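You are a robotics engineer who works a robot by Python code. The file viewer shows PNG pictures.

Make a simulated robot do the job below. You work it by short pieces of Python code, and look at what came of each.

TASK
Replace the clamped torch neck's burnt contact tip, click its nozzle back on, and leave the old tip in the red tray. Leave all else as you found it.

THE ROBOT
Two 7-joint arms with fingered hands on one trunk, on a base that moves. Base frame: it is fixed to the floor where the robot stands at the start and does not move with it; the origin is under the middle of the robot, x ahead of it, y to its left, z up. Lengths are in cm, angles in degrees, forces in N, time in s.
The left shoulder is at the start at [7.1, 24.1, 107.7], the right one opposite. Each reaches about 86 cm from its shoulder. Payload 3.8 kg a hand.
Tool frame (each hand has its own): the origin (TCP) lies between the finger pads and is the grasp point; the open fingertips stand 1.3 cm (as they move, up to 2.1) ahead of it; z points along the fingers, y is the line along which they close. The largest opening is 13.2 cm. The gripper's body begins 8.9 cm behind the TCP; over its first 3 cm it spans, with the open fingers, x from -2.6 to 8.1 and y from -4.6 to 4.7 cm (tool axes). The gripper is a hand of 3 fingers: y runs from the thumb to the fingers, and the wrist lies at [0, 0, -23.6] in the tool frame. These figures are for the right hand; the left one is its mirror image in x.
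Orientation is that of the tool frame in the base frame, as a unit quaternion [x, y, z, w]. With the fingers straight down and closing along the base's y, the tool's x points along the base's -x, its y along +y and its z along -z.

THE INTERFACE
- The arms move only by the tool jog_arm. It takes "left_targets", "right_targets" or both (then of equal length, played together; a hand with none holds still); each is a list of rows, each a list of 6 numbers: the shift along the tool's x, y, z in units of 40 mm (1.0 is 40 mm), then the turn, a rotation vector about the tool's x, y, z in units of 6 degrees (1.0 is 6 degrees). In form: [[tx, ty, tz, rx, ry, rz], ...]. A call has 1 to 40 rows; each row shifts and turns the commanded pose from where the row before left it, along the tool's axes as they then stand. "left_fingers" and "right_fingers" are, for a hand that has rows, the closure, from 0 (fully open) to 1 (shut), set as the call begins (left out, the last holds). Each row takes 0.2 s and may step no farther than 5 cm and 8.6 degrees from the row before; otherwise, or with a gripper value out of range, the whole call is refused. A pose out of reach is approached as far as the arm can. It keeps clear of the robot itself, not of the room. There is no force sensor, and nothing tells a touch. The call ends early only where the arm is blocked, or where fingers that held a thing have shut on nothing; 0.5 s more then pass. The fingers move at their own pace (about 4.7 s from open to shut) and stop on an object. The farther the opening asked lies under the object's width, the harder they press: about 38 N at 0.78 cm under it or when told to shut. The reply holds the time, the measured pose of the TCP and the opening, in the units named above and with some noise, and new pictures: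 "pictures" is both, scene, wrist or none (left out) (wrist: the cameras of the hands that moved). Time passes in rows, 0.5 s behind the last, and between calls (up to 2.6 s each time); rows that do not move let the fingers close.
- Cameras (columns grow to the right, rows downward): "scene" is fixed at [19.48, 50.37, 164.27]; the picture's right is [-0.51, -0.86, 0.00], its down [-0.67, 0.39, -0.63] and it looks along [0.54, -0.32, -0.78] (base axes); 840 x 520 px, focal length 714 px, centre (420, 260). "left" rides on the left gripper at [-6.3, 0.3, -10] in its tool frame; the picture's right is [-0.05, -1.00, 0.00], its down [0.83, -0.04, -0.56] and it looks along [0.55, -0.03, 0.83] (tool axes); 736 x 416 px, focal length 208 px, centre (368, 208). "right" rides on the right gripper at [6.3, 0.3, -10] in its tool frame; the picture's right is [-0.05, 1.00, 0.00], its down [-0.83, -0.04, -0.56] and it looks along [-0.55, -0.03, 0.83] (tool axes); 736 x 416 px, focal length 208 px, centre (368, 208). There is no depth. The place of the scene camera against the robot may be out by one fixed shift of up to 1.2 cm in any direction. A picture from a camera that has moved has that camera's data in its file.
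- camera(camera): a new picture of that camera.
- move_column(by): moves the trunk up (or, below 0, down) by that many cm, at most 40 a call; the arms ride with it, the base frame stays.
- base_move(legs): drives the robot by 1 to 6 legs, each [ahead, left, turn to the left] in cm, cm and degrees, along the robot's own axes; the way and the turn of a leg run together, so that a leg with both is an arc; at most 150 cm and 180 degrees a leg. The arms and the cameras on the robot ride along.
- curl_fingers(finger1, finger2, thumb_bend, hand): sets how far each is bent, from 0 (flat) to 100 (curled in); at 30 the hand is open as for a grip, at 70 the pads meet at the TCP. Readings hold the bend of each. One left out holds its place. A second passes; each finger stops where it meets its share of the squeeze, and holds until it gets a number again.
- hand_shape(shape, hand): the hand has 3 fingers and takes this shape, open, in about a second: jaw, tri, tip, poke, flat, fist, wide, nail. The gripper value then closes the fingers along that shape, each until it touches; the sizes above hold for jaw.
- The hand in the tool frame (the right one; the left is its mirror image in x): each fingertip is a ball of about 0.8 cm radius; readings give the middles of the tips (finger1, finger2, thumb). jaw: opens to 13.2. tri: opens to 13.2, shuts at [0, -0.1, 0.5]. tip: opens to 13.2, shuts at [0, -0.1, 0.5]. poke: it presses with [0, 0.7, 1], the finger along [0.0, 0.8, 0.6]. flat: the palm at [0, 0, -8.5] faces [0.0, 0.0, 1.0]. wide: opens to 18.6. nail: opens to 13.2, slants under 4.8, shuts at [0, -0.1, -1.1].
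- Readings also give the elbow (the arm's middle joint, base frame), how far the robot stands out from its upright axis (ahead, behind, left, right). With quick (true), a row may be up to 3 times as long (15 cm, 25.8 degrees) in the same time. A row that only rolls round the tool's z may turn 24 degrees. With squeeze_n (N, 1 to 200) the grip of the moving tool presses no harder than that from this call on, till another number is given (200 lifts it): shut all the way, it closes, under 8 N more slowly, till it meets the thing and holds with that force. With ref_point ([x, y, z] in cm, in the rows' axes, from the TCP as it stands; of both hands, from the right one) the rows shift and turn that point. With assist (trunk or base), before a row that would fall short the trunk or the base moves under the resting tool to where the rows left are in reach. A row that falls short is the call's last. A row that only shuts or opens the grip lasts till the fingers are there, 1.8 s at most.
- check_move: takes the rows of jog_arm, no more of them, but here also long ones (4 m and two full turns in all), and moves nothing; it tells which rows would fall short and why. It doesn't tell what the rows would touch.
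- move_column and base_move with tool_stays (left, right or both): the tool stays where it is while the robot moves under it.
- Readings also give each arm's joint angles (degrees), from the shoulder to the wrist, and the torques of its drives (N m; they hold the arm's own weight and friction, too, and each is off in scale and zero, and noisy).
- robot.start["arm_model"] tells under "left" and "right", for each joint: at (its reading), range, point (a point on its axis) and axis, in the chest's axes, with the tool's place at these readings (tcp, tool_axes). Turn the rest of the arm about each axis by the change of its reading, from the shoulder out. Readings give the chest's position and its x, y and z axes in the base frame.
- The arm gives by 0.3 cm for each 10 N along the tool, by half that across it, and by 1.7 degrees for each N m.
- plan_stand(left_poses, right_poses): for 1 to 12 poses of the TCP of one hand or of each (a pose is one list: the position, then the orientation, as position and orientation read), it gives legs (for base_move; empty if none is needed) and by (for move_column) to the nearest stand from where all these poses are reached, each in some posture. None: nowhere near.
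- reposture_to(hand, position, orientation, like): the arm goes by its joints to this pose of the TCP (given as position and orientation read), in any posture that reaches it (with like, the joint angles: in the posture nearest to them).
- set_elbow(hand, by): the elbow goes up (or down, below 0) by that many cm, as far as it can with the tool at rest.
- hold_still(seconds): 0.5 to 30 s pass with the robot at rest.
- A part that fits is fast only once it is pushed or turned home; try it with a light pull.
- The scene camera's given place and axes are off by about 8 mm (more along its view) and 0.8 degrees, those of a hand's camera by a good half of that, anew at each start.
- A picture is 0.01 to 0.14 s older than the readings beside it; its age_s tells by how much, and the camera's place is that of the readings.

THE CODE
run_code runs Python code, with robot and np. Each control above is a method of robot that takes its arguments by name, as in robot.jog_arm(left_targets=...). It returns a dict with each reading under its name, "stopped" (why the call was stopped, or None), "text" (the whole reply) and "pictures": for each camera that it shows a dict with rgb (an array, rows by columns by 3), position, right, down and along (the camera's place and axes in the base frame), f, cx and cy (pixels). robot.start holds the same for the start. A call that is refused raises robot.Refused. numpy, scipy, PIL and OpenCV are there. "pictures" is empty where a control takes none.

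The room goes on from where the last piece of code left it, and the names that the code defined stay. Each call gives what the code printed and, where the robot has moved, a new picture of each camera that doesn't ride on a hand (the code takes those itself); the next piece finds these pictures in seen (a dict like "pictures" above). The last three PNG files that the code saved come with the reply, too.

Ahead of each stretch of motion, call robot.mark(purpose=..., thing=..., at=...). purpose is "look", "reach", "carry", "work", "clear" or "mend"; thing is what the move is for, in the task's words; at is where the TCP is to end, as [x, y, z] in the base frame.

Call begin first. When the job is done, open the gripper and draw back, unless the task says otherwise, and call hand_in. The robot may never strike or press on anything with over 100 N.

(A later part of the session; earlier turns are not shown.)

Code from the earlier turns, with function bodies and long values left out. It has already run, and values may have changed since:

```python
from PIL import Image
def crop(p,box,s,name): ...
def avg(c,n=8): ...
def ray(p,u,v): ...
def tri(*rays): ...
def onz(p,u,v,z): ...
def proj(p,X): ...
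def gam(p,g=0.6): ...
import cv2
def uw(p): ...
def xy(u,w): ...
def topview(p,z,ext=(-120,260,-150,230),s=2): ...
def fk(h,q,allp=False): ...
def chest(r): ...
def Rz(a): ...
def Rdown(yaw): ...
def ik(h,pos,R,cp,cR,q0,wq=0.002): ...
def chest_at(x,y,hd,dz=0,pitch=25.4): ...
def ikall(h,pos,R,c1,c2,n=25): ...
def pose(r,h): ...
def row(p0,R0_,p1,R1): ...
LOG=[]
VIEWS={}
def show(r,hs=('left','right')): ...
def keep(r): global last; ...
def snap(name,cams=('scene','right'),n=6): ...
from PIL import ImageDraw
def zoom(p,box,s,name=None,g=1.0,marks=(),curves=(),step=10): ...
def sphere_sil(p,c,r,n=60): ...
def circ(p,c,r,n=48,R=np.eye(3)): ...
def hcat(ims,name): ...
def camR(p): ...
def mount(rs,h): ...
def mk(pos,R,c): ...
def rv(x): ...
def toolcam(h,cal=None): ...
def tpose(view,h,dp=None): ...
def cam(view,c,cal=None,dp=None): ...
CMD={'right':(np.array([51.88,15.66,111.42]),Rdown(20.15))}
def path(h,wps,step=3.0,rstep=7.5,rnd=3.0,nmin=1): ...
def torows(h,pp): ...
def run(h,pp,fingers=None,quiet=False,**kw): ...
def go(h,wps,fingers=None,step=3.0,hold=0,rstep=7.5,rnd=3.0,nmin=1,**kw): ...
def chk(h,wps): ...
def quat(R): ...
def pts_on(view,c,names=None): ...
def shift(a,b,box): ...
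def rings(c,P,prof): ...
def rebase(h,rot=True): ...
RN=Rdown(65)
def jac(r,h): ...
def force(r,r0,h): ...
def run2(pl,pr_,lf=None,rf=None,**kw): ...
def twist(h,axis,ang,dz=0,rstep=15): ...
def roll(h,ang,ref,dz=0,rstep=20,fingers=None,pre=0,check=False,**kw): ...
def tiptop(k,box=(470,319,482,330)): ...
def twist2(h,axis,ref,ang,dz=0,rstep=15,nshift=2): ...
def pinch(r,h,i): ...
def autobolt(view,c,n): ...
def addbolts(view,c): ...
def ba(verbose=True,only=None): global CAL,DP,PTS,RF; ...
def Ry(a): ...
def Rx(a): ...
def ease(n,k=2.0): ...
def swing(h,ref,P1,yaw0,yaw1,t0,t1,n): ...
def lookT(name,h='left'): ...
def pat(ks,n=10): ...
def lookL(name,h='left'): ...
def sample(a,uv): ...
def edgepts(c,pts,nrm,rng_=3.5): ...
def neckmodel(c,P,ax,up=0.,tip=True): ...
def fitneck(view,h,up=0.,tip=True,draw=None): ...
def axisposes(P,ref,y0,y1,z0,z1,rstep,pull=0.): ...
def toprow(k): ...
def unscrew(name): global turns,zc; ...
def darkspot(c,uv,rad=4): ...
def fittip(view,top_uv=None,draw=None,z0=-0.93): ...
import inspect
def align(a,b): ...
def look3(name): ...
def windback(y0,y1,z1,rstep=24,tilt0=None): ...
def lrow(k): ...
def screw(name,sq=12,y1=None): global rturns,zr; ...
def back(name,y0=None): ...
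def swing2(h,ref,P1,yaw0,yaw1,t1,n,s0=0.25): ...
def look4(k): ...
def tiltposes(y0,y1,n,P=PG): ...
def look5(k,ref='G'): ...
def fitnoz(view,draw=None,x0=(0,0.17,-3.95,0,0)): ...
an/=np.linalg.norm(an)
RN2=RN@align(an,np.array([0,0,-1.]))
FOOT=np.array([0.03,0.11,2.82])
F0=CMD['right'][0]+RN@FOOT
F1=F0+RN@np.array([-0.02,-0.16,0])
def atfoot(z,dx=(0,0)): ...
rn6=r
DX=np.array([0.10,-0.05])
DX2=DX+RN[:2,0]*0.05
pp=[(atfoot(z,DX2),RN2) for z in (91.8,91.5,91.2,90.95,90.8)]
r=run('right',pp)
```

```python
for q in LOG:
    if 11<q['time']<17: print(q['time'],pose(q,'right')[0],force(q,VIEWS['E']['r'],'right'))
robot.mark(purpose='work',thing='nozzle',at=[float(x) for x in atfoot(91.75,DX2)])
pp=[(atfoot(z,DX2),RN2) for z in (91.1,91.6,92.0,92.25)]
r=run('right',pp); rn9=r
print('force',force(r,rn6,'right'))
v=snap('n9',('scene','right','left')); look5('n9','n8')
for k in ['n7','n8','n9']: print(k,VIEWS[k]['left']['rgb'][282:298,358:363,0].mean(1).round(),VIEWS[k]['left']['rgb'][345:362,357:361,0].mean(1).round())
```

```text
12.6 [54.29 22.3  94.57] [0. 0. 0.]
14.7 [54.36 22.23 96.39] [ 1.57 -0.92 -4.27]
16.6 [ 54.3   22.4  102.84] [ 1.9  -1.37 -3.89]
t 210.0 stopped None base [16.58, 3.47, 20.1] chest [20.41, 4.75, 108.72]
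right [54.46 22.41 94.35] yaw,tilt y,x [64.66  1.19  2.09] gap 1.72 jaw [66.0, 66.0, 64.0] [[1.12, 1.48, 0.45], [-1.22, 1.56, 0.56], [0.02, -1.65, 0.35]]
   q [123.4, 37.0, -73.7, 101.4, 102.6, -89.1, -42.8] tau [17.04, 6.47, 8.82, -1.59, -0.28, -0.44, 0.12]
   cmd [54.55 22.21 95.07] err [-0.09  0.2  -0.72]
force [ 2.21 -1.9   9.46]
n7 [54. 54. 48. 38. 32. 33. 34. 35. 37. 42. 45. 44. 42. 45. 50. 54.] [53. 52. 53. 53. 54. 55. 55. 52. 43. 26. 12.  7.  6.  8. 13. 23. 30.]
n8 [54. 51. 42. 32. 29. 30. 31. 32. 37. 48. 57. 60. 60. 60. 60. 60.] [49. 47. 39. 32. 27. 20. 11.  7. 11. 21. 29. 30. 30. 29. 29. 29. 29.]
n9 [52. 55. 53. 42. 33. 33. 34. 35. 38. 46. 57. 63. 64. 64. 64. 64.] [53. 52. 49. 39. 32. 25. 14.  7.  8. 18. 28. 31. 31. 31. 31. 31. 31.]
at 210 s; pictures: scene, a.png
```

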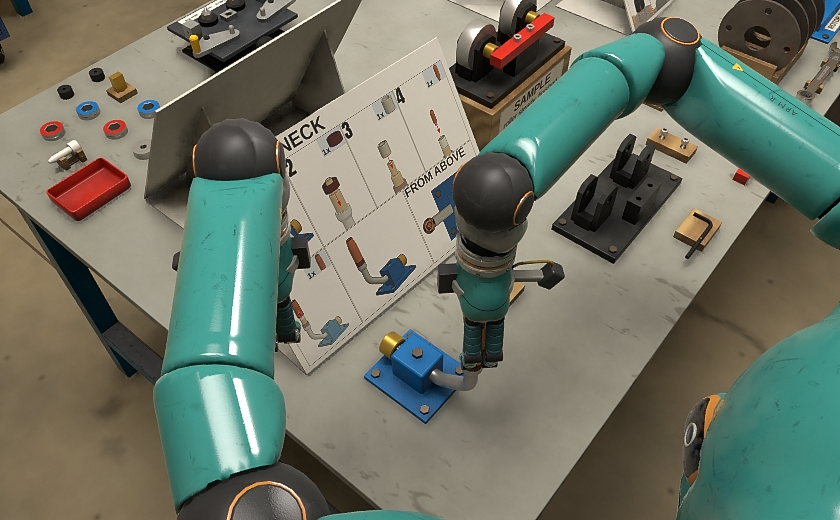

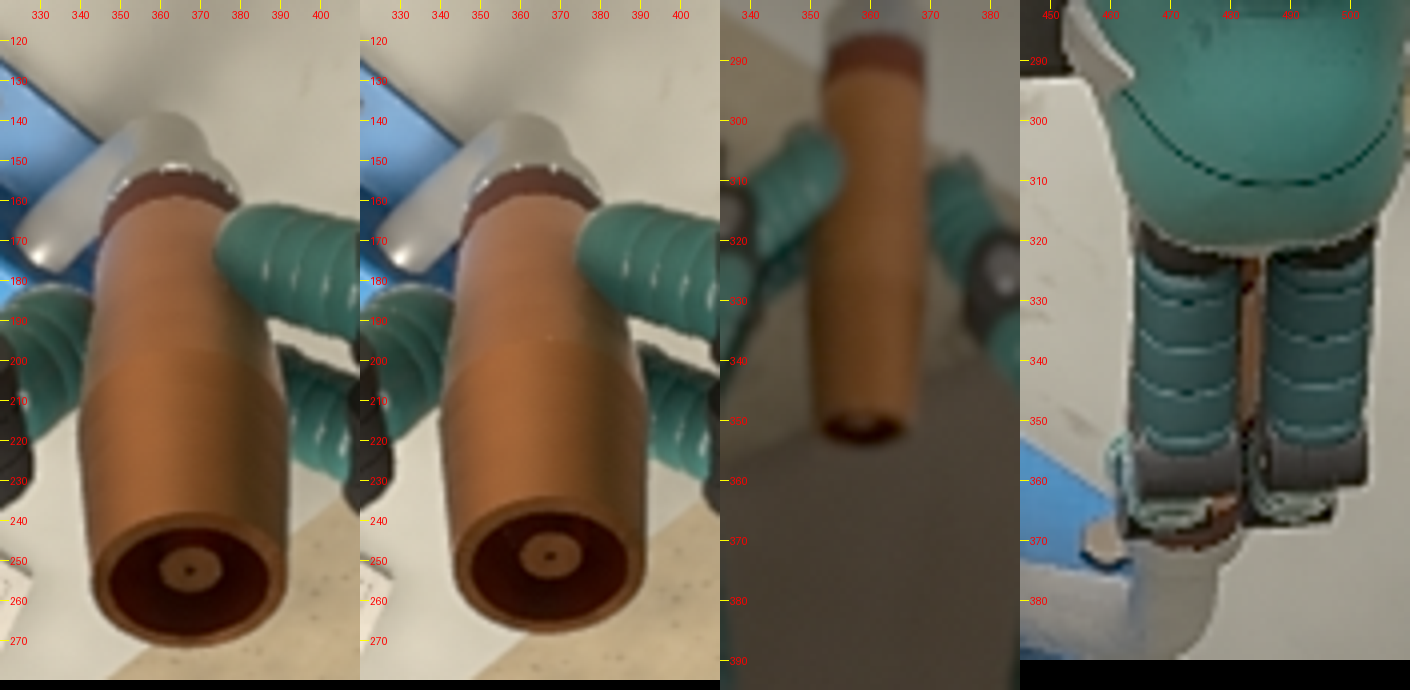

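```python
robot.mark(purpose='clear',thing='nozzle',at=[float(x) for x in atfoot(91.8,DX2)])
r=run('right',[(atfoot(91.9,DX2),RN2),(atfoot(91.8,DX2),RN2),(atfoot(91.8,DX2),RN2)],fingers=0.55)
v=snap('n10',('scene','right','left')); look5('n10','n8')
print(r['text'])
print('base uw',uw(np.array([16.58,3.46,0])),'L',uw(pose(r,'left')[0]),'R',uw(pose(r,'right')[0]),'xy00',xy(0,0),xy(100,0))
Image.fromarray(np.clip(gam(v['left'],.5),0,255).astype(np.uint8)).resize((1472,832),Image.BICUBIC).save('b.png')
```

```text
t 211.1 stopped None base [16.58, 3.46, 20.1] chest [20.39, 4.7, 108.73]
right [54.46 22.27 94.43] yaw,tilt y,x [64.56  1.06  2.32] gap 5.31 jaw [54.0, 53.0, 54.0] [[1.22, 3.53, 0.47], [-1.19, 3.59, 0.54], [0.07, -3.46, 0.43]]
   q [123.2, 37.3, -73.6, 101.6, 102.3, -89.0, -42.8] tau [14.03, 3.83, 5.5, -0.81, 0.15, 0.07, 0.05]
   cmd [54.55 22.21 94.62] err [-0.09  0.06 -0.19]
time: 211.1
left_position: [63.56, 41.32, 100.53]
left_orientation: [-0.531, 0.848, 0.001, -0.001]
left_finger_gap: 0.04
left_shape: tip
left_bend: [68.0, 74.0, 70.0]
left_fingertips: [[-1.19, 1.13, 0.48], [1.24, 0.09, 0.15], [0.03, -0.76, 0.39]]
left_joint angles: [129.0, 63.3, -86.8, 82.2, -70.5, 94.0, 0.5]
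left_joint torques: [14.9, 2.0, 5.87, -1.47, -0.05, 0.05, 0.05]
left_elbow: [35.9, 51.61, 121.06]
right_position: [54.46, 22.27, 94.43]
right_orientation: [-0.534, 0.845, 0.022, 0.003]
right_finger_gap: 5.31
right_shape: jaw
right_bend: [54.0, 53.0, 54.0]
right_fingertips: [[1.22, 3.53, 0.47], [-1.19, 3.59, 0.54], [0.07, -3.46, 0.43]]
right_joint angles: [123.2, 37.3, -73.6, 101.6, 102.3, -89.0, -42.8]
right_joint torques: [14.03, 3.83, 5.5, -0.81, 0.15, 0.07, 0.05]
right_elbow: [63.33, -7.03, 116.54]
right joints allow a turn about the tool's z of: [250.0, -130.0]
trunk travel left (down, up): [-38.7, 9.4]
robot x, y, heading: [16.58, 3.46, 20.1]
stands out: [63.5, 28.0, 46.4, 32.2]
chest position: [20.39, 4.7, 108.73]
chest axes: [[0.8491, 0.3104, -0.4274], [-0.3433, 0.9392, 0.0], [0.4014, 0.1467, 0.9041]]
base uw [-26.92 -21.71] L [30.21 -2.3 ] R [ 15.12 -17.06] xy00 [34.4 33.1] [128.31  67.47]
at 211 s; pictures: scene, a.png, b.png
```

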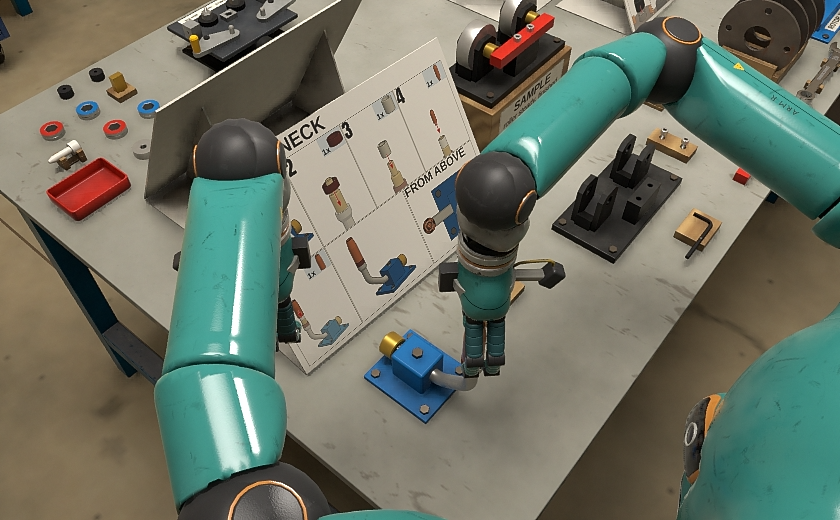

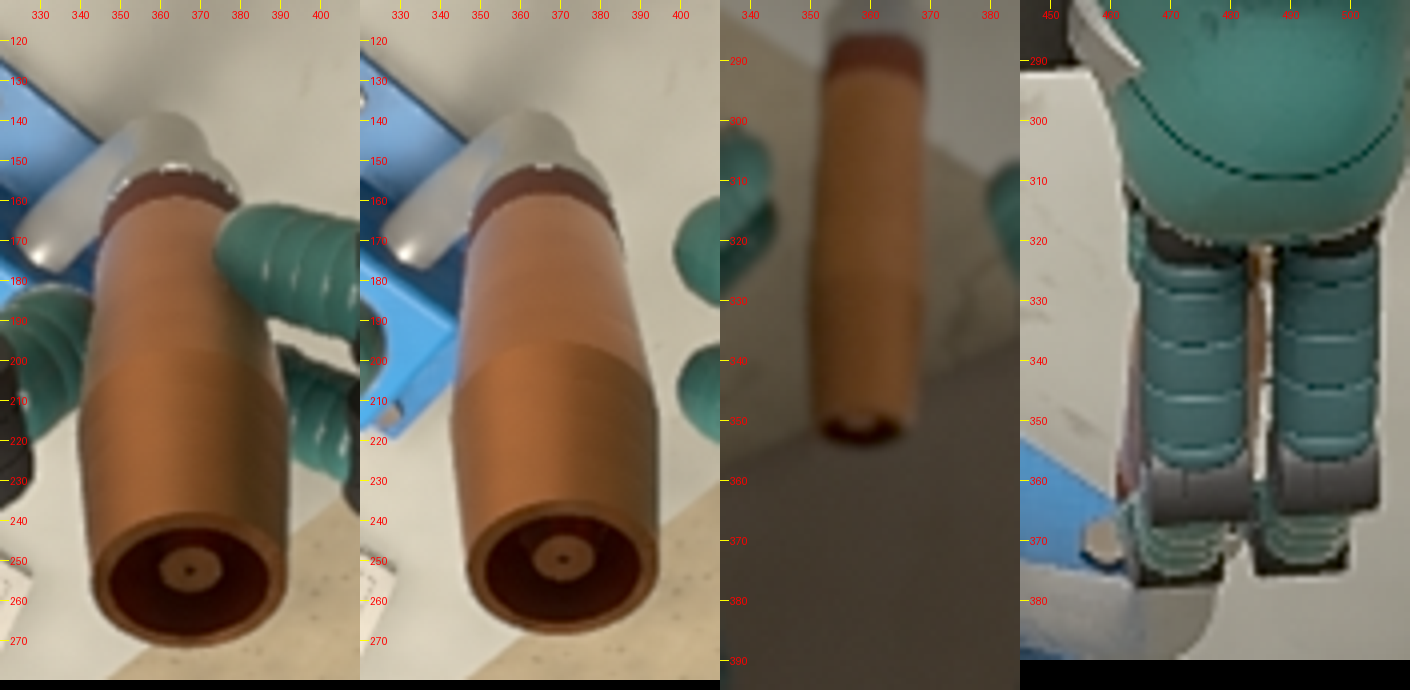

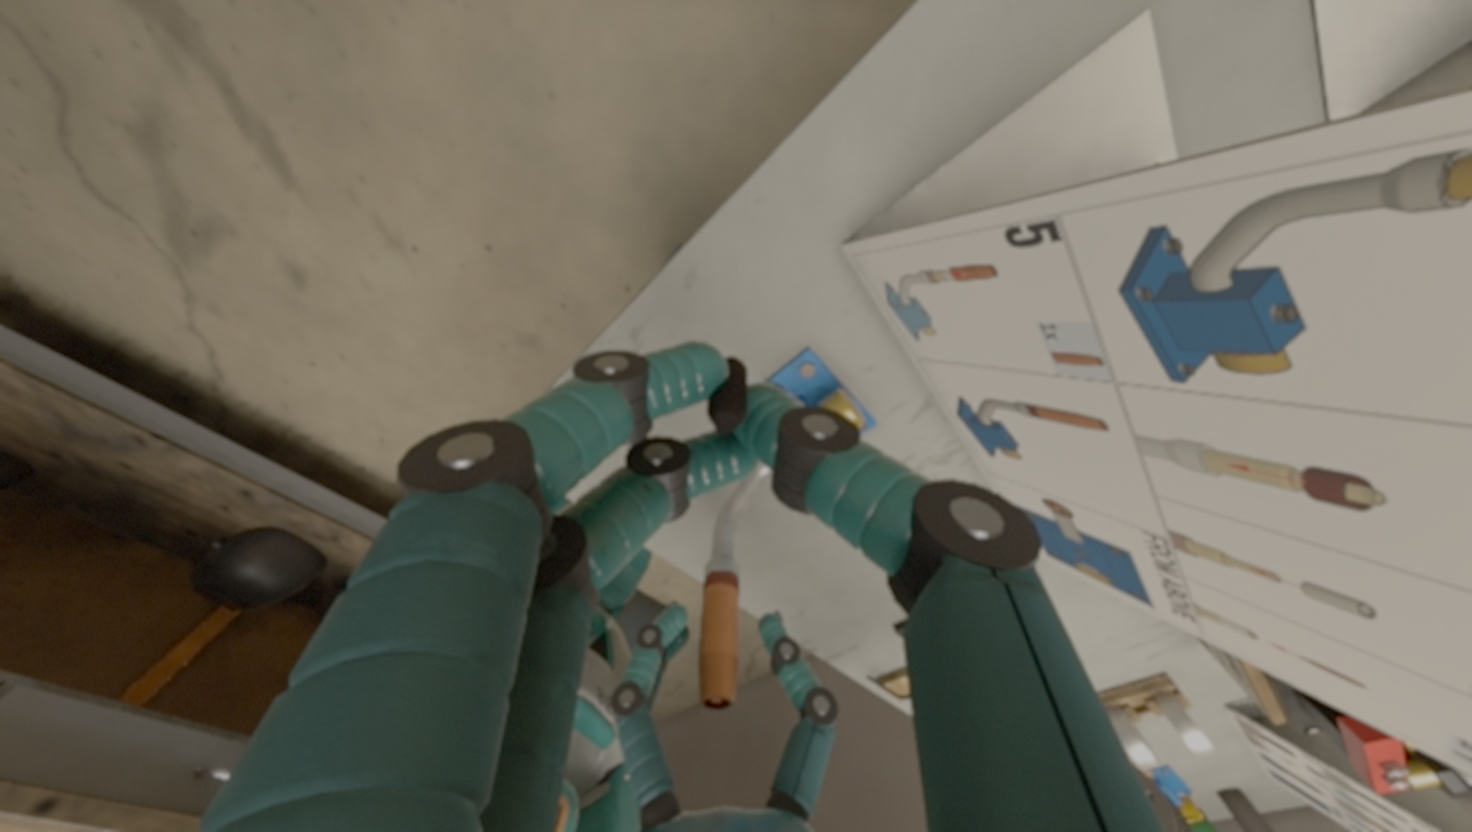

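```python
print(robot.start['right_position'],robot.start['right_orientation'],robot.start['stands out'])
print(np.array([q['stands out'] for q in LOG]).min(0))
B=np.array([16.58,3.46,0]); rel=lambda a,l,z: B+Rz(20.1)@np.array([a,l,z])
wps=[((54.5,22.2,103.0),RN2),(rel(36,-12,107.5),Rdown(40))]
chk('right',wps)
robot.mark(purpose='clear',thing='nozzle',at=[float(x) for x in wps[-1][0]])
r=go('right',wps,fingers=0.45,step=2.6,rnd=3)
v=snap('n11',('scene','right','left'))
hcat([zoom(VIEWS[k]['scene'],(450,305,500,395),9,g=.8) for k in ['C','n11']],'a.png')
Image.fromarray(np.clip(gam(v['right'],.6),0,255).astype(np.uint8)).resize((1472,832),Image.BICUBIC).save('b.png')
print(r['stands out'],r['right_elbow'])
for k in ['0','A','B','C','n11']:
    print(k,VIEWS[k]['scene']['rgb'][314:334,475:478,0].mean(1).round().astype(int),VIEWS[k]['scene']['rgb'][360:375,470:474,0].mean(1).round().astype(int))
```

```text
[37.09, -0.59, 111.48] [0.0, 1.0, -0.001, 0.0] [45.5, 28.0, 56.3, 33.4]
[45.3 28.  39.5 29.5]
every row is in reach
right fingertips at the last pose, as now bent (base frame): [[51.1, 6.5, 106.8], [52.9, 8.1, 106.8], [56.5, 1.9, 106.9]]
t 213.9 stopped None base [16.58, 3.47, 20.1] chest [20.47, 4.73, 108.67]
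right [ 54.31   4.5  107.2 ] yaw,tilt y,x [39.77 -0.03  0.25] gap 7.2 jaw [48.0, 48.0, 48.0] [[1.19, 4.38, 0.45], [-1.18, 4.43, 0.48], [-0.07, -4.54, 0.34]]
   q [133.4, 68.2, -64.9, 120.4, 124.1, -100.3, -22.2] tau [9.92, 1.14, 4.19, -2.76, 0.17, -0.1, 0.04]
   cmd [ 54.51   4.56 107.5 ] err [-0.2  -0.06 -0.3 ]
[63.5, 28.0, 46.4, 47.4] [60.61, -23.72, 123.68]
0 [202 130 105 225 109  36  38  36  29  60  56  54  60  37  18  61 238 155 101 104] [106 105 105 104 103 108  78  49  51  48  40  98 105 100 100]
A [189 121  97 210 100  32  33  30  25  53  48  47  53  31  16  52 207 138  99 100] [81 81 78 78 76 74 71 69 69 68 67 67 66 66 67]
B [188 122  97 209 100  30  30  29  23  54  48  48  53  30  16  50 201 135  98  99] [101 100 100  99  98 103  76  47  49  46  39  95 101  96  97]
C [40 41 40 41 40 39 36 34 82 49 40 25 65 67 50 46 41 35 32 28] [94 93 94 93 93 97 62 45 46 44 37 81 98 92 92]
n11 [203 133 104 220 113  55  59  58  68 212 203 178 215 130  64  72 235 154 100 103] [102 102 103 100 100 104  77  48  49  46  39  97 104  99  99]
at 214 s; pictures: scene, a.png, b.png
```

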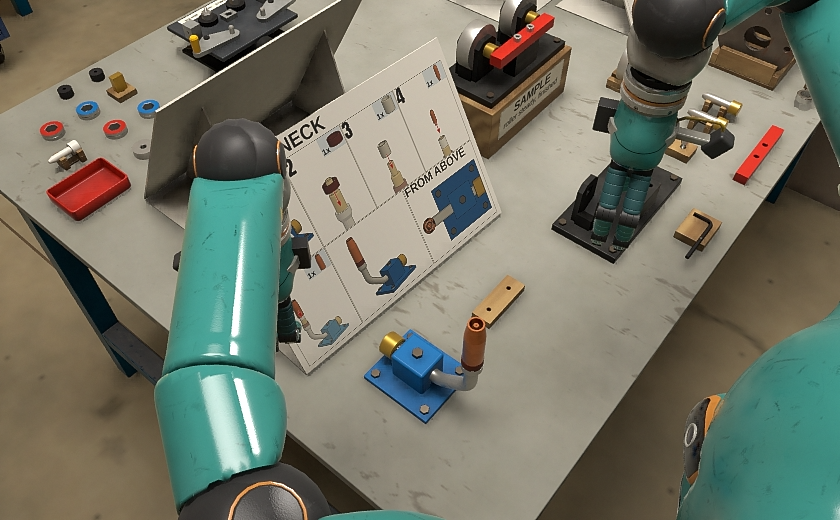

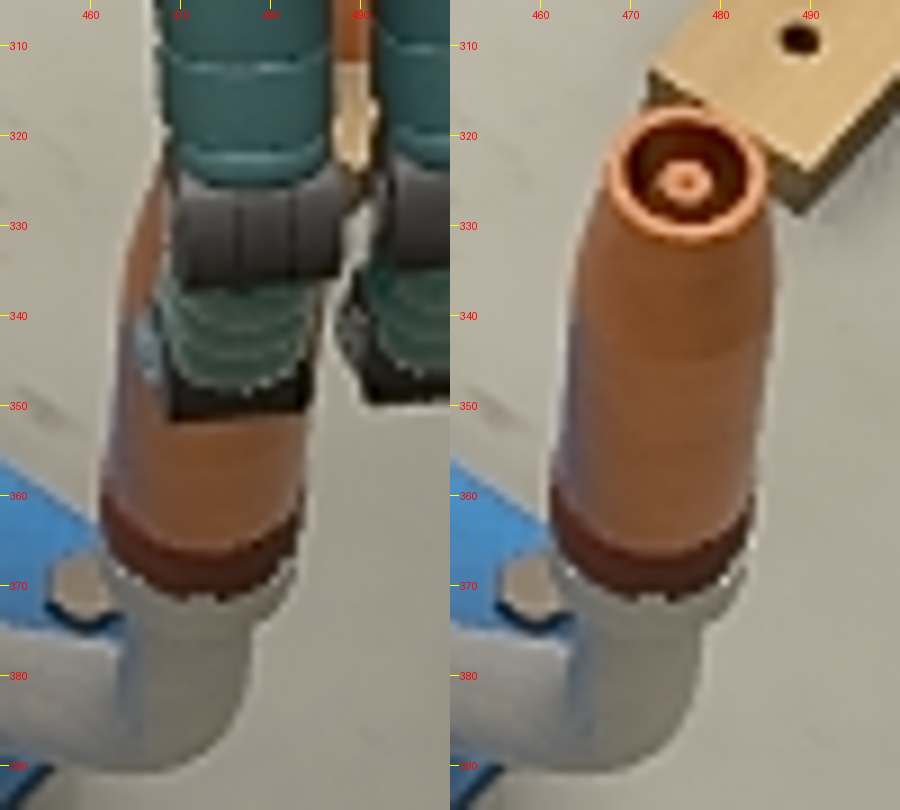

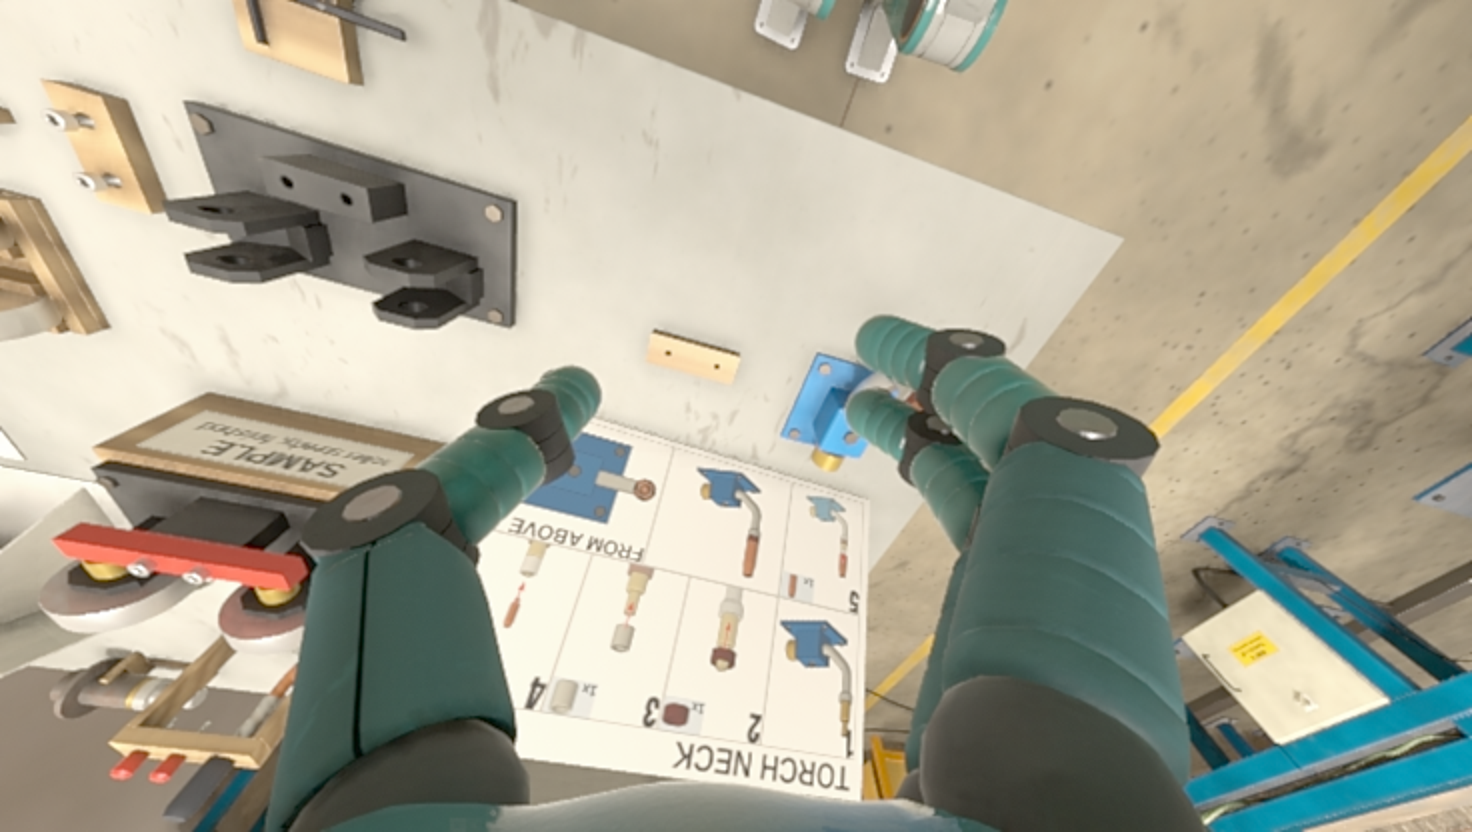

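```python
c=cam('n11','right')
for n,q in dict(rack1=(605,265),rack2=(715,247),rack3=(718,176),cable=(440,350),yl=(590,205),toeL=(435,40),toeR=(390,22)).items(): print(n,uw(onz(c,*q,0)))
s=cam('n11','scene')
zoom(s,(30,130,160,235),9,'a.png',g=.8)
# top view of floor from right and left cameras
def top(c,z=0):
    U,W=np.meshgrid(np.arange(220,-100,-.5),np.arange(200,-60,-.5),indexing='ij')
    o=np.r_[xy(0,0),z]; X=o+U[...,None]*(Rz(20.1)@[1,0,0])+W[...,None]*(Rz(20.1)@[0,1,0])
    uv=proj(c,X.reshape(-1,3)).reshape(*U.shape,2).astype(np.float32); ok=((X-c['position'])@c['along'])>0
    im=cv2.remap(np.clip(gam(c,.6),0,255).astype(np.uint8),uv[...,0],uv[...,1],cv2.INTER_LINEAR)*ok[...,None].astype(np.uint8)
    im=Image.fromarray(im); d=ImageDraw.Draw(im)
    for u in range(-100,221,50): d.line([(0,(220-u)*2),(520,(220-u)*2)],fill='lime'); d.text((2,(220-u)*2),str(u),fill='red')
    for w in range(-50,201,50): d.line([((200-w)*2,0),((200-w)*2,640)],fill='lime'); d.text(((200-w)*2,2),str(w),fill='red')
    return im
hcat([top(c),top(cam('A','left')),top(cam('B','left'))],'b.png')
```

```text
rack1 [ 76.34 192.65]
rack2 [ 36.13 257.06]
rack3 [ -6.34 188.19]
cable [254.58 132.9 ]
yl [ 32.92 130.1 ]
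toeL [-16.21  -9.53]
toeR [-16.19 -30.6 ]
at 214 s; pictures: a.png, b.png
```

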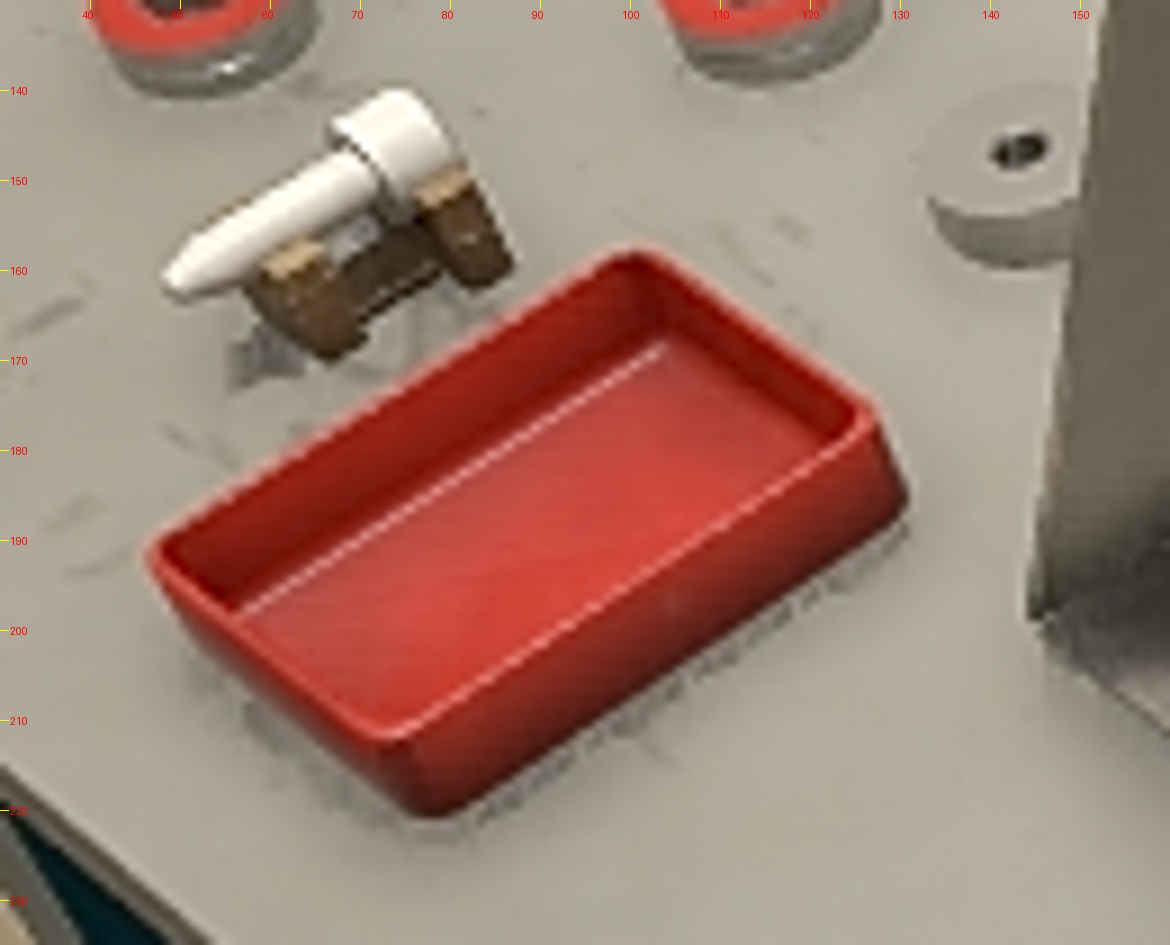

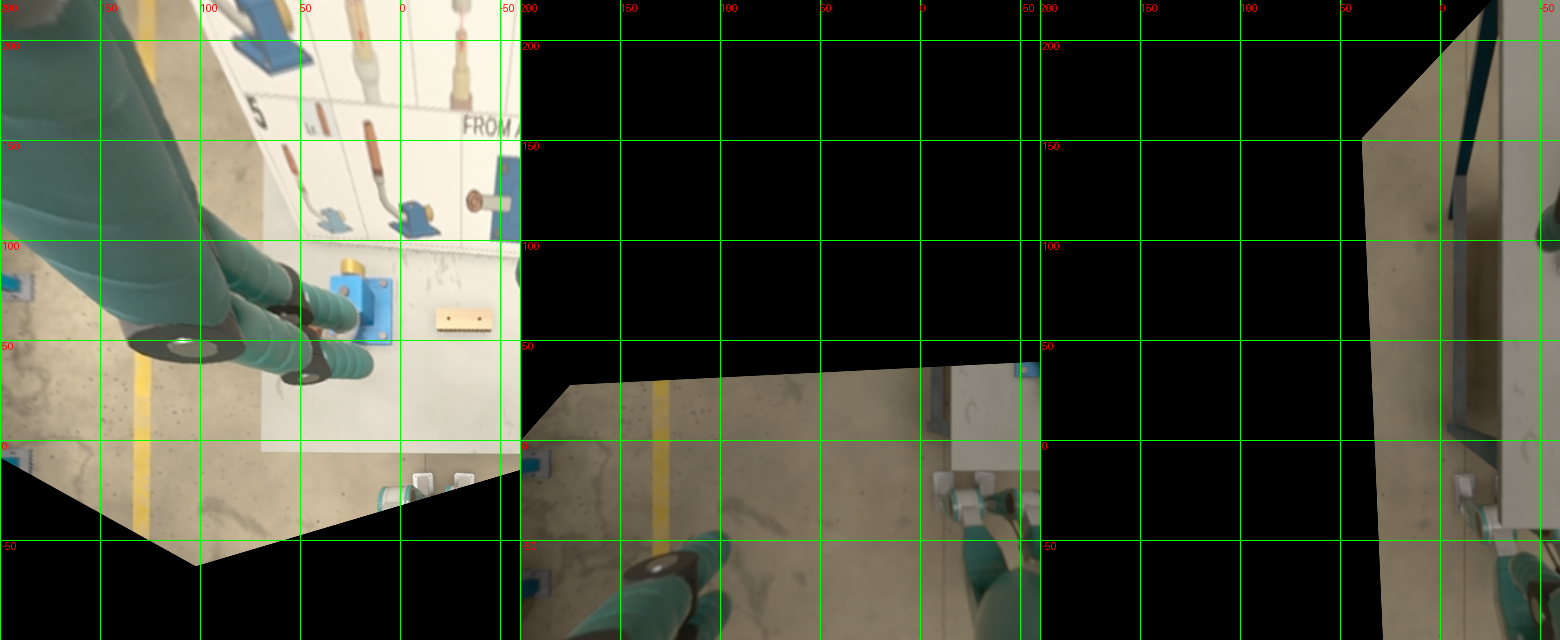

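```python
rim=[(45,191),(101,156.5),(129,176),(72.5,213.5)]
Rw=np.array([onz(s,*q,80.3) for q in rim]); print([uw(p) for p in Rw],Rw.mean(0),uw(Rw.mean(0)))
print('card2 foot',uw(onz(s,144.5,199,77.95)),'card2 top',uw(onz(s,154,112,104.6)),'card1 top',uw(onz(s,197,185,104.6)))
def arc(d,th):
    t=np.radians(th); return (Rz(-th/2)[:2,:2]@d)/(np.sin(t/2)/(t/2))
b1=np.array([-28.9,21.0]); b2=np.array([46.5,38.0]); TH=-65
l2=arc(b2-b1,TH); legs=[[-2.0,42.7,0.0],[float(l2[0]),float(l2[1]),TH]]; print(legs)
for f in np.linspace(0.01,1,12):
    t=np.radians(TH*f); b=b1+Rz(TH*f/2)[:2,:2]@(l2*f)*np.sin(t/2)/(t/2); Rr=Rz(TH*f)[:2,:2]
    print(b.round(1),'L',(b+Rr@[57.1,19.4]).round(1),'R',(b+Rr@[36,-12]).round(1))
need=Rz(-TH)[:2,:2]@(np.array([88.6,-9.2])-b2); print(need)
chk('left',[(rel(*need,90),None),(rel(*need,80.5),None)])
```

```text
[array([92.41, -4.19]), array([ 92.34, -15.03]), array([ 84.58, -15.11]), array([84.46, -4.09])] [120.76  54.47  80.3 ] [88.45 -9.61]
card2 foot [ 80.56 -14.38] card2 top [ 65.04 -13.79] card1 top [50.14 -8.54]
[[-2.0, 42.7, 0.0], [57.491398750832765, 57.90568362194763, -65]]
[-28.3  21.6] L [29.  40.3] R [7.5 9.2]
[-22.8  26.5] L [36.1 39.3] R [11.6 10.5]
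[-16.9  30.7] L [43.  37.5] R [15.7 11.3]
[-10.5  34.4] L [49.8 35. ] R [19.9 11.8]
[-3.8 37.4] L [56.2 31.8] R [24.2 11.8]
[ 3.2 39.7] L [62.3 28.1] R [28.4 11.4]
[10.3 41.3] L [68.  23.7] R [32.5 10.5]
[17.6 42.1] L [73.2 18.7] R [36.6  9.2]
[25.  42.2] L [77.9 13.2] R [40.5  7.6]
[32.3 41.5] L [81.9  7.3] R [44.2  5.5]
[39.5 40.1] L [85.4  1.1] R [47.6  3.1]
[46.5 38. ] L [88.2 -5.6] R [50.8  0.3]
[60.57 18.21]
every row is in reach
left fingertips at the last pose, as now bent (base frame): [[66.8, 43.0, 79.9], [66.6, 40.4, 80.2], [67.9, 41.1, 80.0]]
at 214 s; pictures: scene
```

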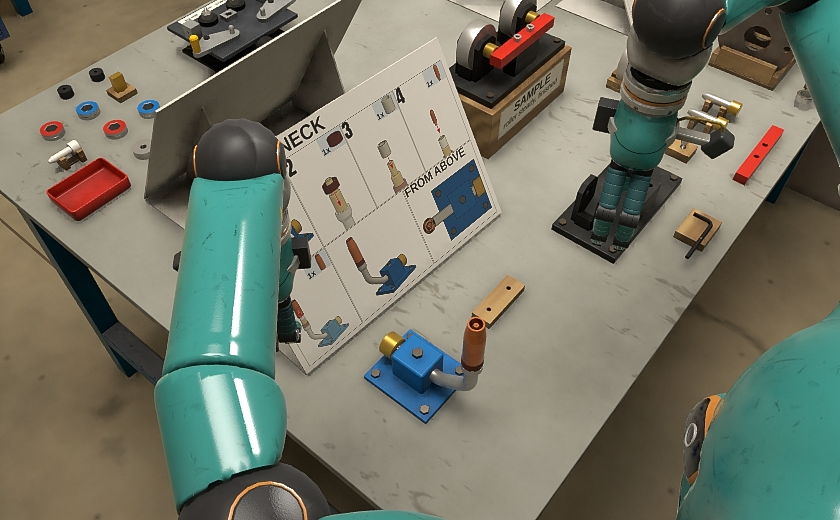

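```python
robot.mark(purpose='carry',thing='old contact tip',at=[120.7,54.6,81.0])
r=keep(robot.base_move(legs=[[-2.0,42.7,0.0],[57.5,57.9,-65.0]])); show(r)
print('base uw',uw(np.r_[r['robot x, y, heading'][:2],0]),'L',uw(pose(r,'left')[0]),'R',uw(pose(r,'right')[0]))
rebase('left'); rebase('right')
v=snap('w2',('scene','right','left'))
Image.fromarray(np.clip(gam(v['left'],.5),0,255).astype(np.uint8)).resize((1472,832),Image.BICUBIC).save('b.png')
```

```text
t 223.4 stopped None base [65.13, 83.83, -45.3] chest [67.54, 81.02, 108.73]
left [118.52  56.83 100.43] yaw,tilt y,x [-1.72  0.11  0.12] gap 0.04 tip [68.0, 74.0, 70.0] [[-1.19, 1.13, 0.48], [1.24, 0.09, 0.15], [0.03, -0.76, 0.39]]
   q [129.2, 63.4, -86.8, 82.2, -70.4, 94.1, 0.6] tau [14.77, 2.57, 5.85, -1.24, -0.08, 0.02, 0.04]
right [ 81.3   50.11 107.24] yaw,tilt y,x [-26.24  -0.03   0.11] gap 7.2 jaw [48.0, 48.0, 48.0] [[1.19, 4.38, 0.45], [-1.18, 4.43, 0.48], [-0.07, -4.54, 0.34]]
   q [133.5, 68.0, -65.0, 120.3, 124.2, -100.4, -21.7] tau [10.35, 1.89, 4.14, -2.57, 0.13, 0.03, 0.05]
base uw [46.29 37.08] L [87.15 -6.62] R [49.89 -0.14]
at 223 s; pictures: scene, b.png
```

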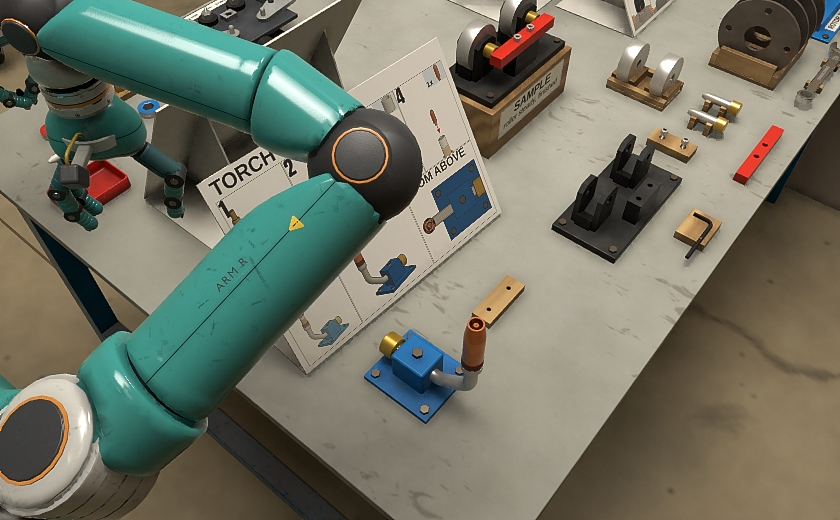

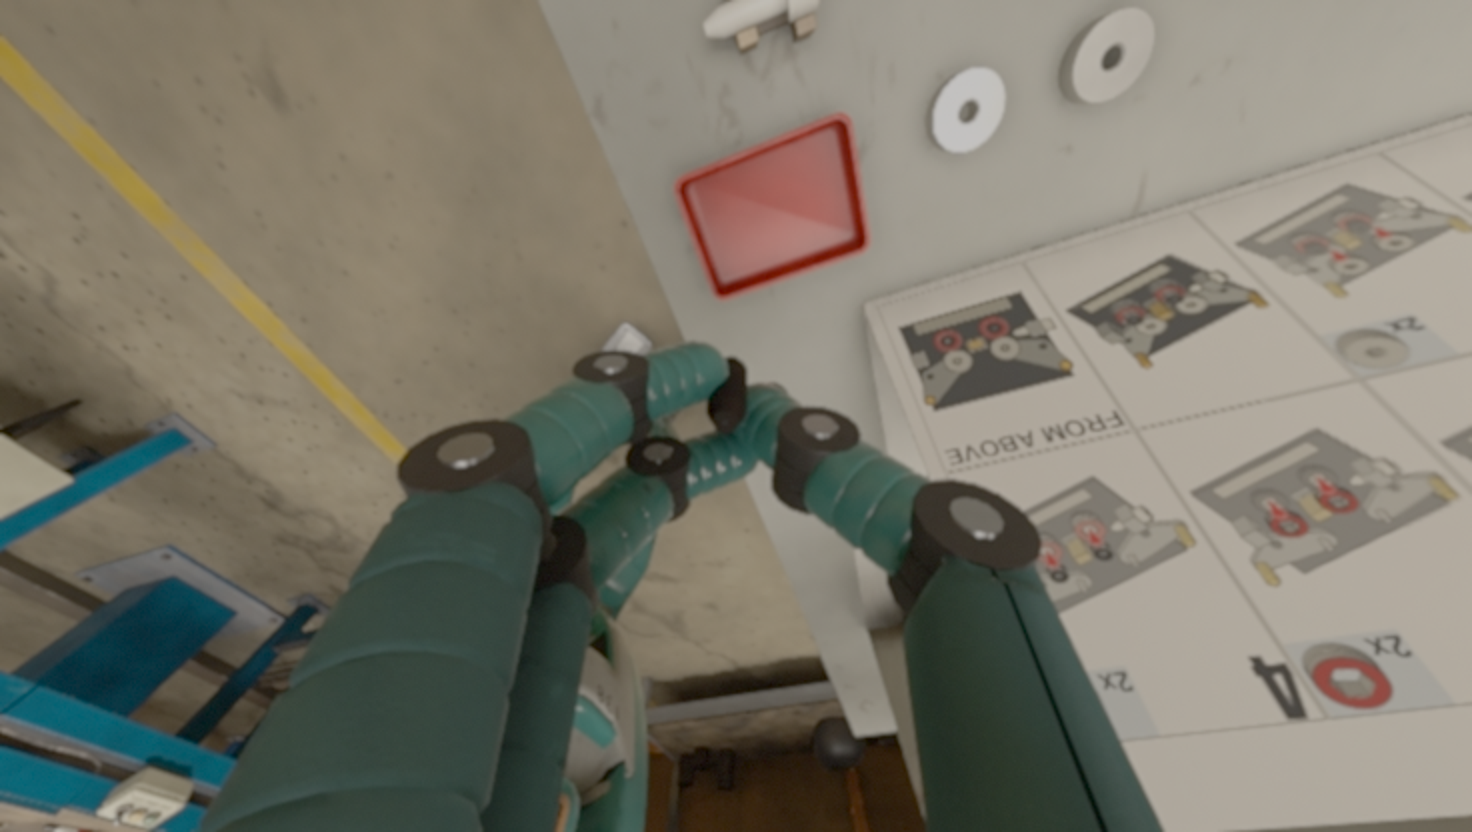

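```python
c=cam('w2','left')
rimL=[(337.5,91.5),(424.5,56),(434.5,124.5),(359.5,149.8)]
RL=np.array([onz(c,*q,80.3) for q in rimL]); print([uw(p) for p in RL],RL.mean(0),uw(RL.mean(0)))
print('card foot',uw(onz(c,432.5,151,77.95)))
TC=(RL.mean(0)*0.7+Rw.mean(0)*0.3)
RLw=Rdown(0.0)
PT=np.r_[TC[:2],82.3]-RLw@np.array([-0.56,0.17,0]); print(PT)
wps=[(PT+[0,0,6],RLw),(PT,RLw)]
chk('left',wps)
if np.linalg.norm(RL.mean(0)-Rw.mean(0))<1.5:
    robot.mark(purpose='carry',thing='old contact tip',at=[float(PT[0]),float(PT[1]),80.7])
    r=go('left',wps,step=2.2)
    v=snap('w3',('scene','right','left'))
    Image.fromarray(np.clip(gam(v['left'],.5),0,255).astype(np.uint8)).resize((1472,832),Image.BICUBIC).save('b.png')
    Image.fromarray(np.clip(gam(v['right'],.8),0,255).astype(np.uint8)).resize((1472,832),Image.BICUBIC).save('c.png')
```

```text
[array([92.11, -4.23]), array([ 92.14, -14.92]), array([ 84.44, -14.83]), array([84.46, -4.28])] [120.6   54.46  80.3 ] [88.29 -9.57]
card foot [ 80.   -14.43]
[120.09  54.29  82.3 ]
every row is in reach
left fingertips at the last pose, as now bent (base frame): [[121.4, 55.4, 81.8], [119.0, 54.4, 82.1], [120.2, 53.6, 81.9]]
t 226.3 stopped None base [65.15, 83.84, -45.3] chest [67.59, 81.05, 108.72]
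left [120.26  54.33  82.32] yaw,tilt y,x [ 0.11 -0.11  0.23] gap 0.04 tip [68.0, 74.0, 70.0] [[-1.19, 1.13, 0.48], [1.24, 0.09, 0.15], [0.03, -0.76, 0.39]]
   q [113.3, 56.0, -91.9, 78.8, -79.7, 76.1, 1.5] tau [16.53, 3.65, 6.0, -1.1, -0.01, 0.11, 0.0]
   cmd [120.09  54.29  82.3 ] err [0.17 0.04 0.02]
at 226 s; pictures: scene, b.png, c.png
```

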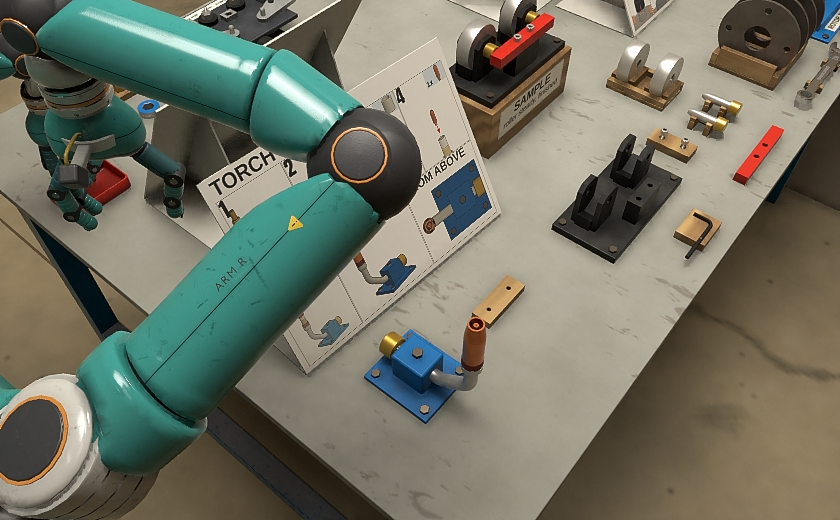

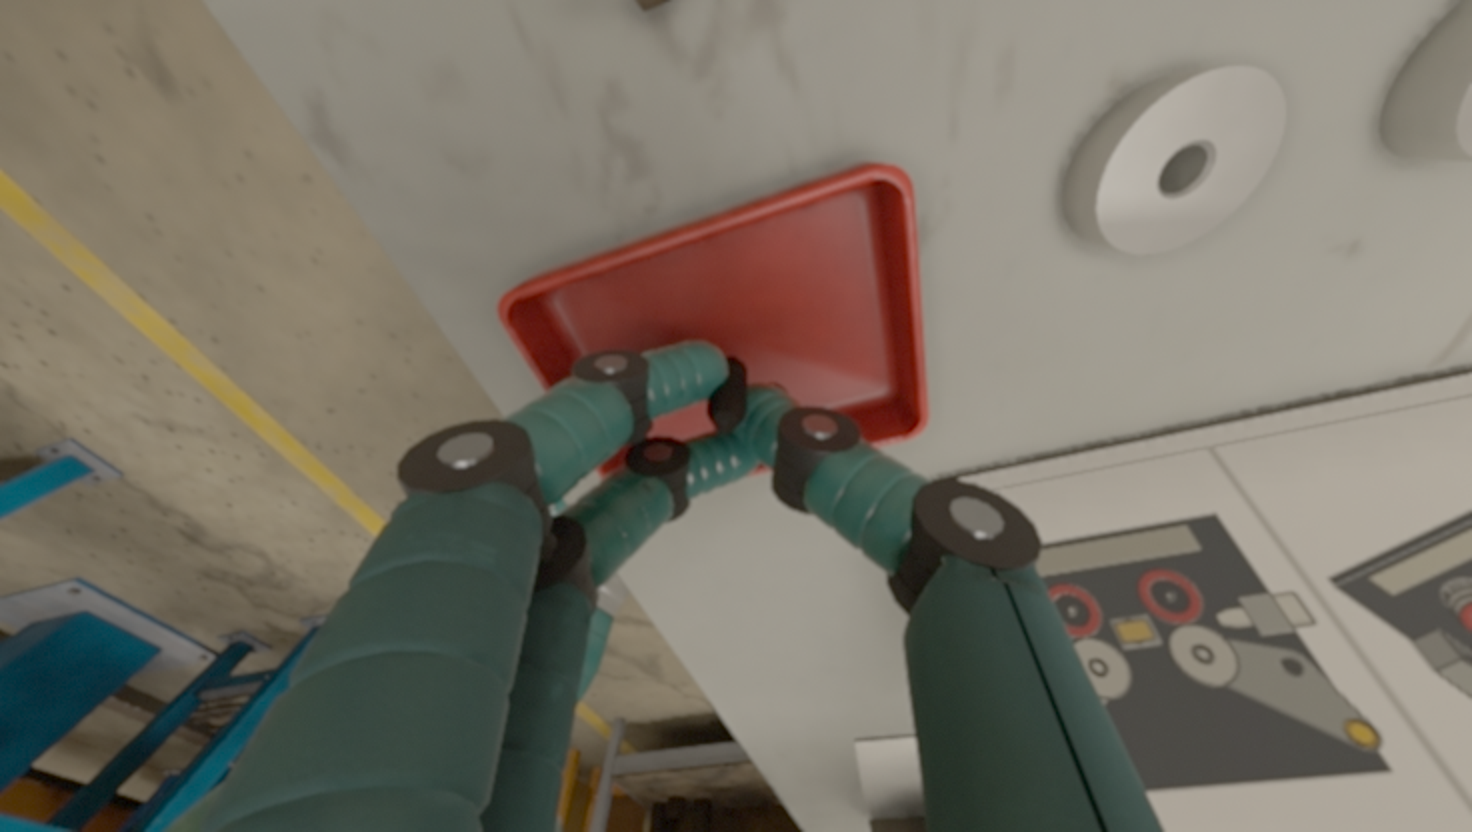

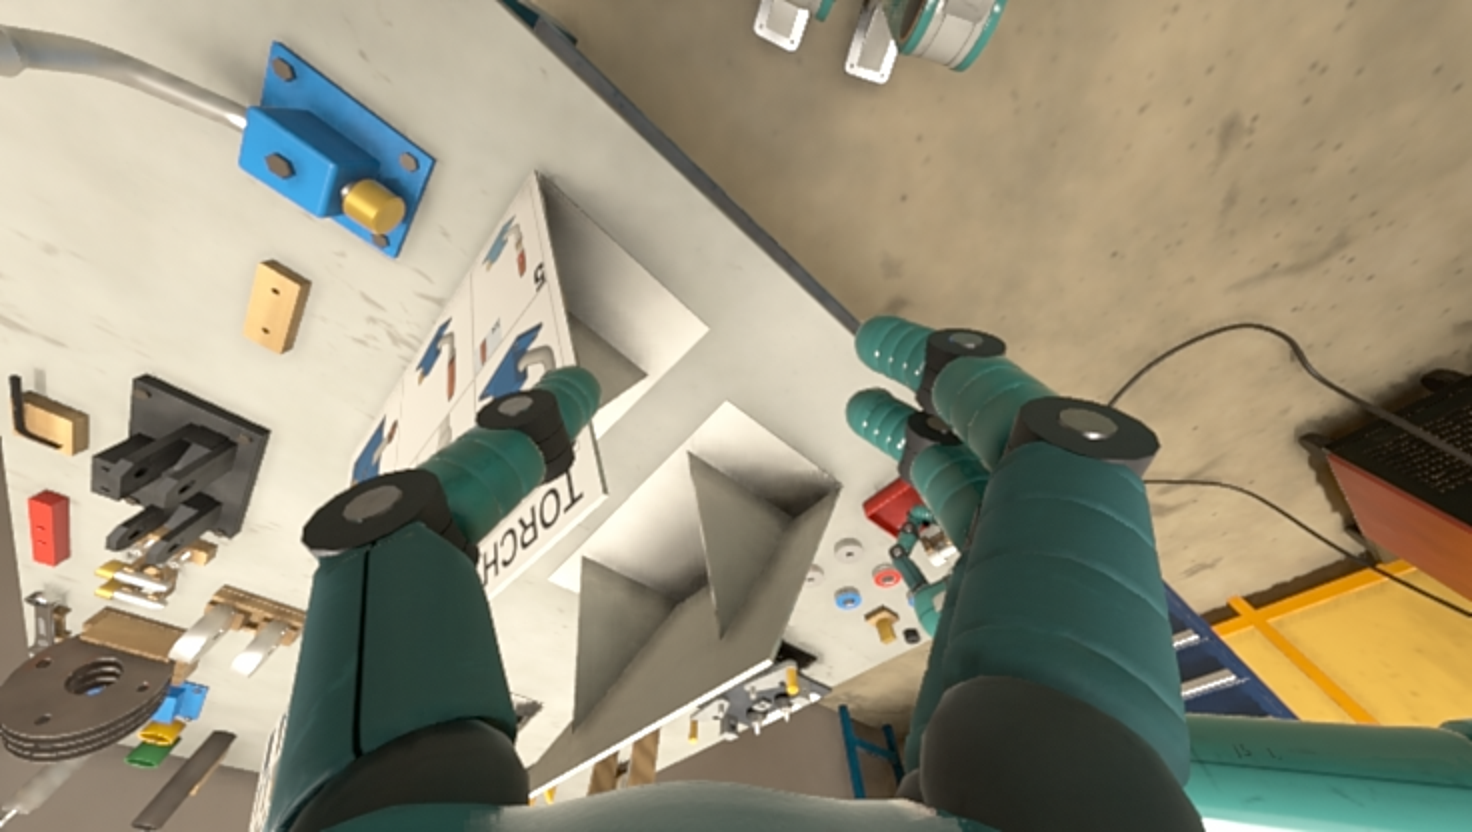

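```python
c3=cam('w3','left'); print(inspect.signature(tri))
def tri2(a,b):
    A=np.zeros((3,3));bb=np.zeros(3)
    for o,d in (a,b):
        d=d/np.linalg.norm(d); M=np.eye(3)-np.outer(d,d); A+=M; bb+=M@o
    return np.linalg.solve(A,bb)
for q2,q3,qs in [((337.5,91.5),(246.5,147.5),rim[0]),((424.5,56),(455,75),rim[1]),((434.5,124.5),(464.5,216),rim[2])]:
    print(tri2(ray(c,*q2),ray(c3,*q3)),tri2(ray(s,*qs),ray(c3,*q3)))
print('floor corner',tri2(ray(s,104.5,167.5),ray(c3,433,93)))
for k in ['s1a','s1','t1']:
    print(k,pose(VIEWS[k]['r'],'left')[0])
hcat([zoom(VIEWS[k]['left'],(335,165,395,230),7,g=.45) for k in ['r1','s1','x1','w3']],'a.png')
```

```text
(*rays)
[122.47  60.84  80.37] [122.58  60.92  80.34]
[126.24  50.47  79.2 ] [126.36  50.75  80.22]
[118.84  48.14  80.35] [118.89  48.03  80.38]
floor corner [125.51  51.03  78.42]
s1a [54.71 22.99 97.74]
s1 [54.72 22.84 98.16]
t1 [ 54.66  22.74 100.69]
at 226 s; pictures: a.png
```

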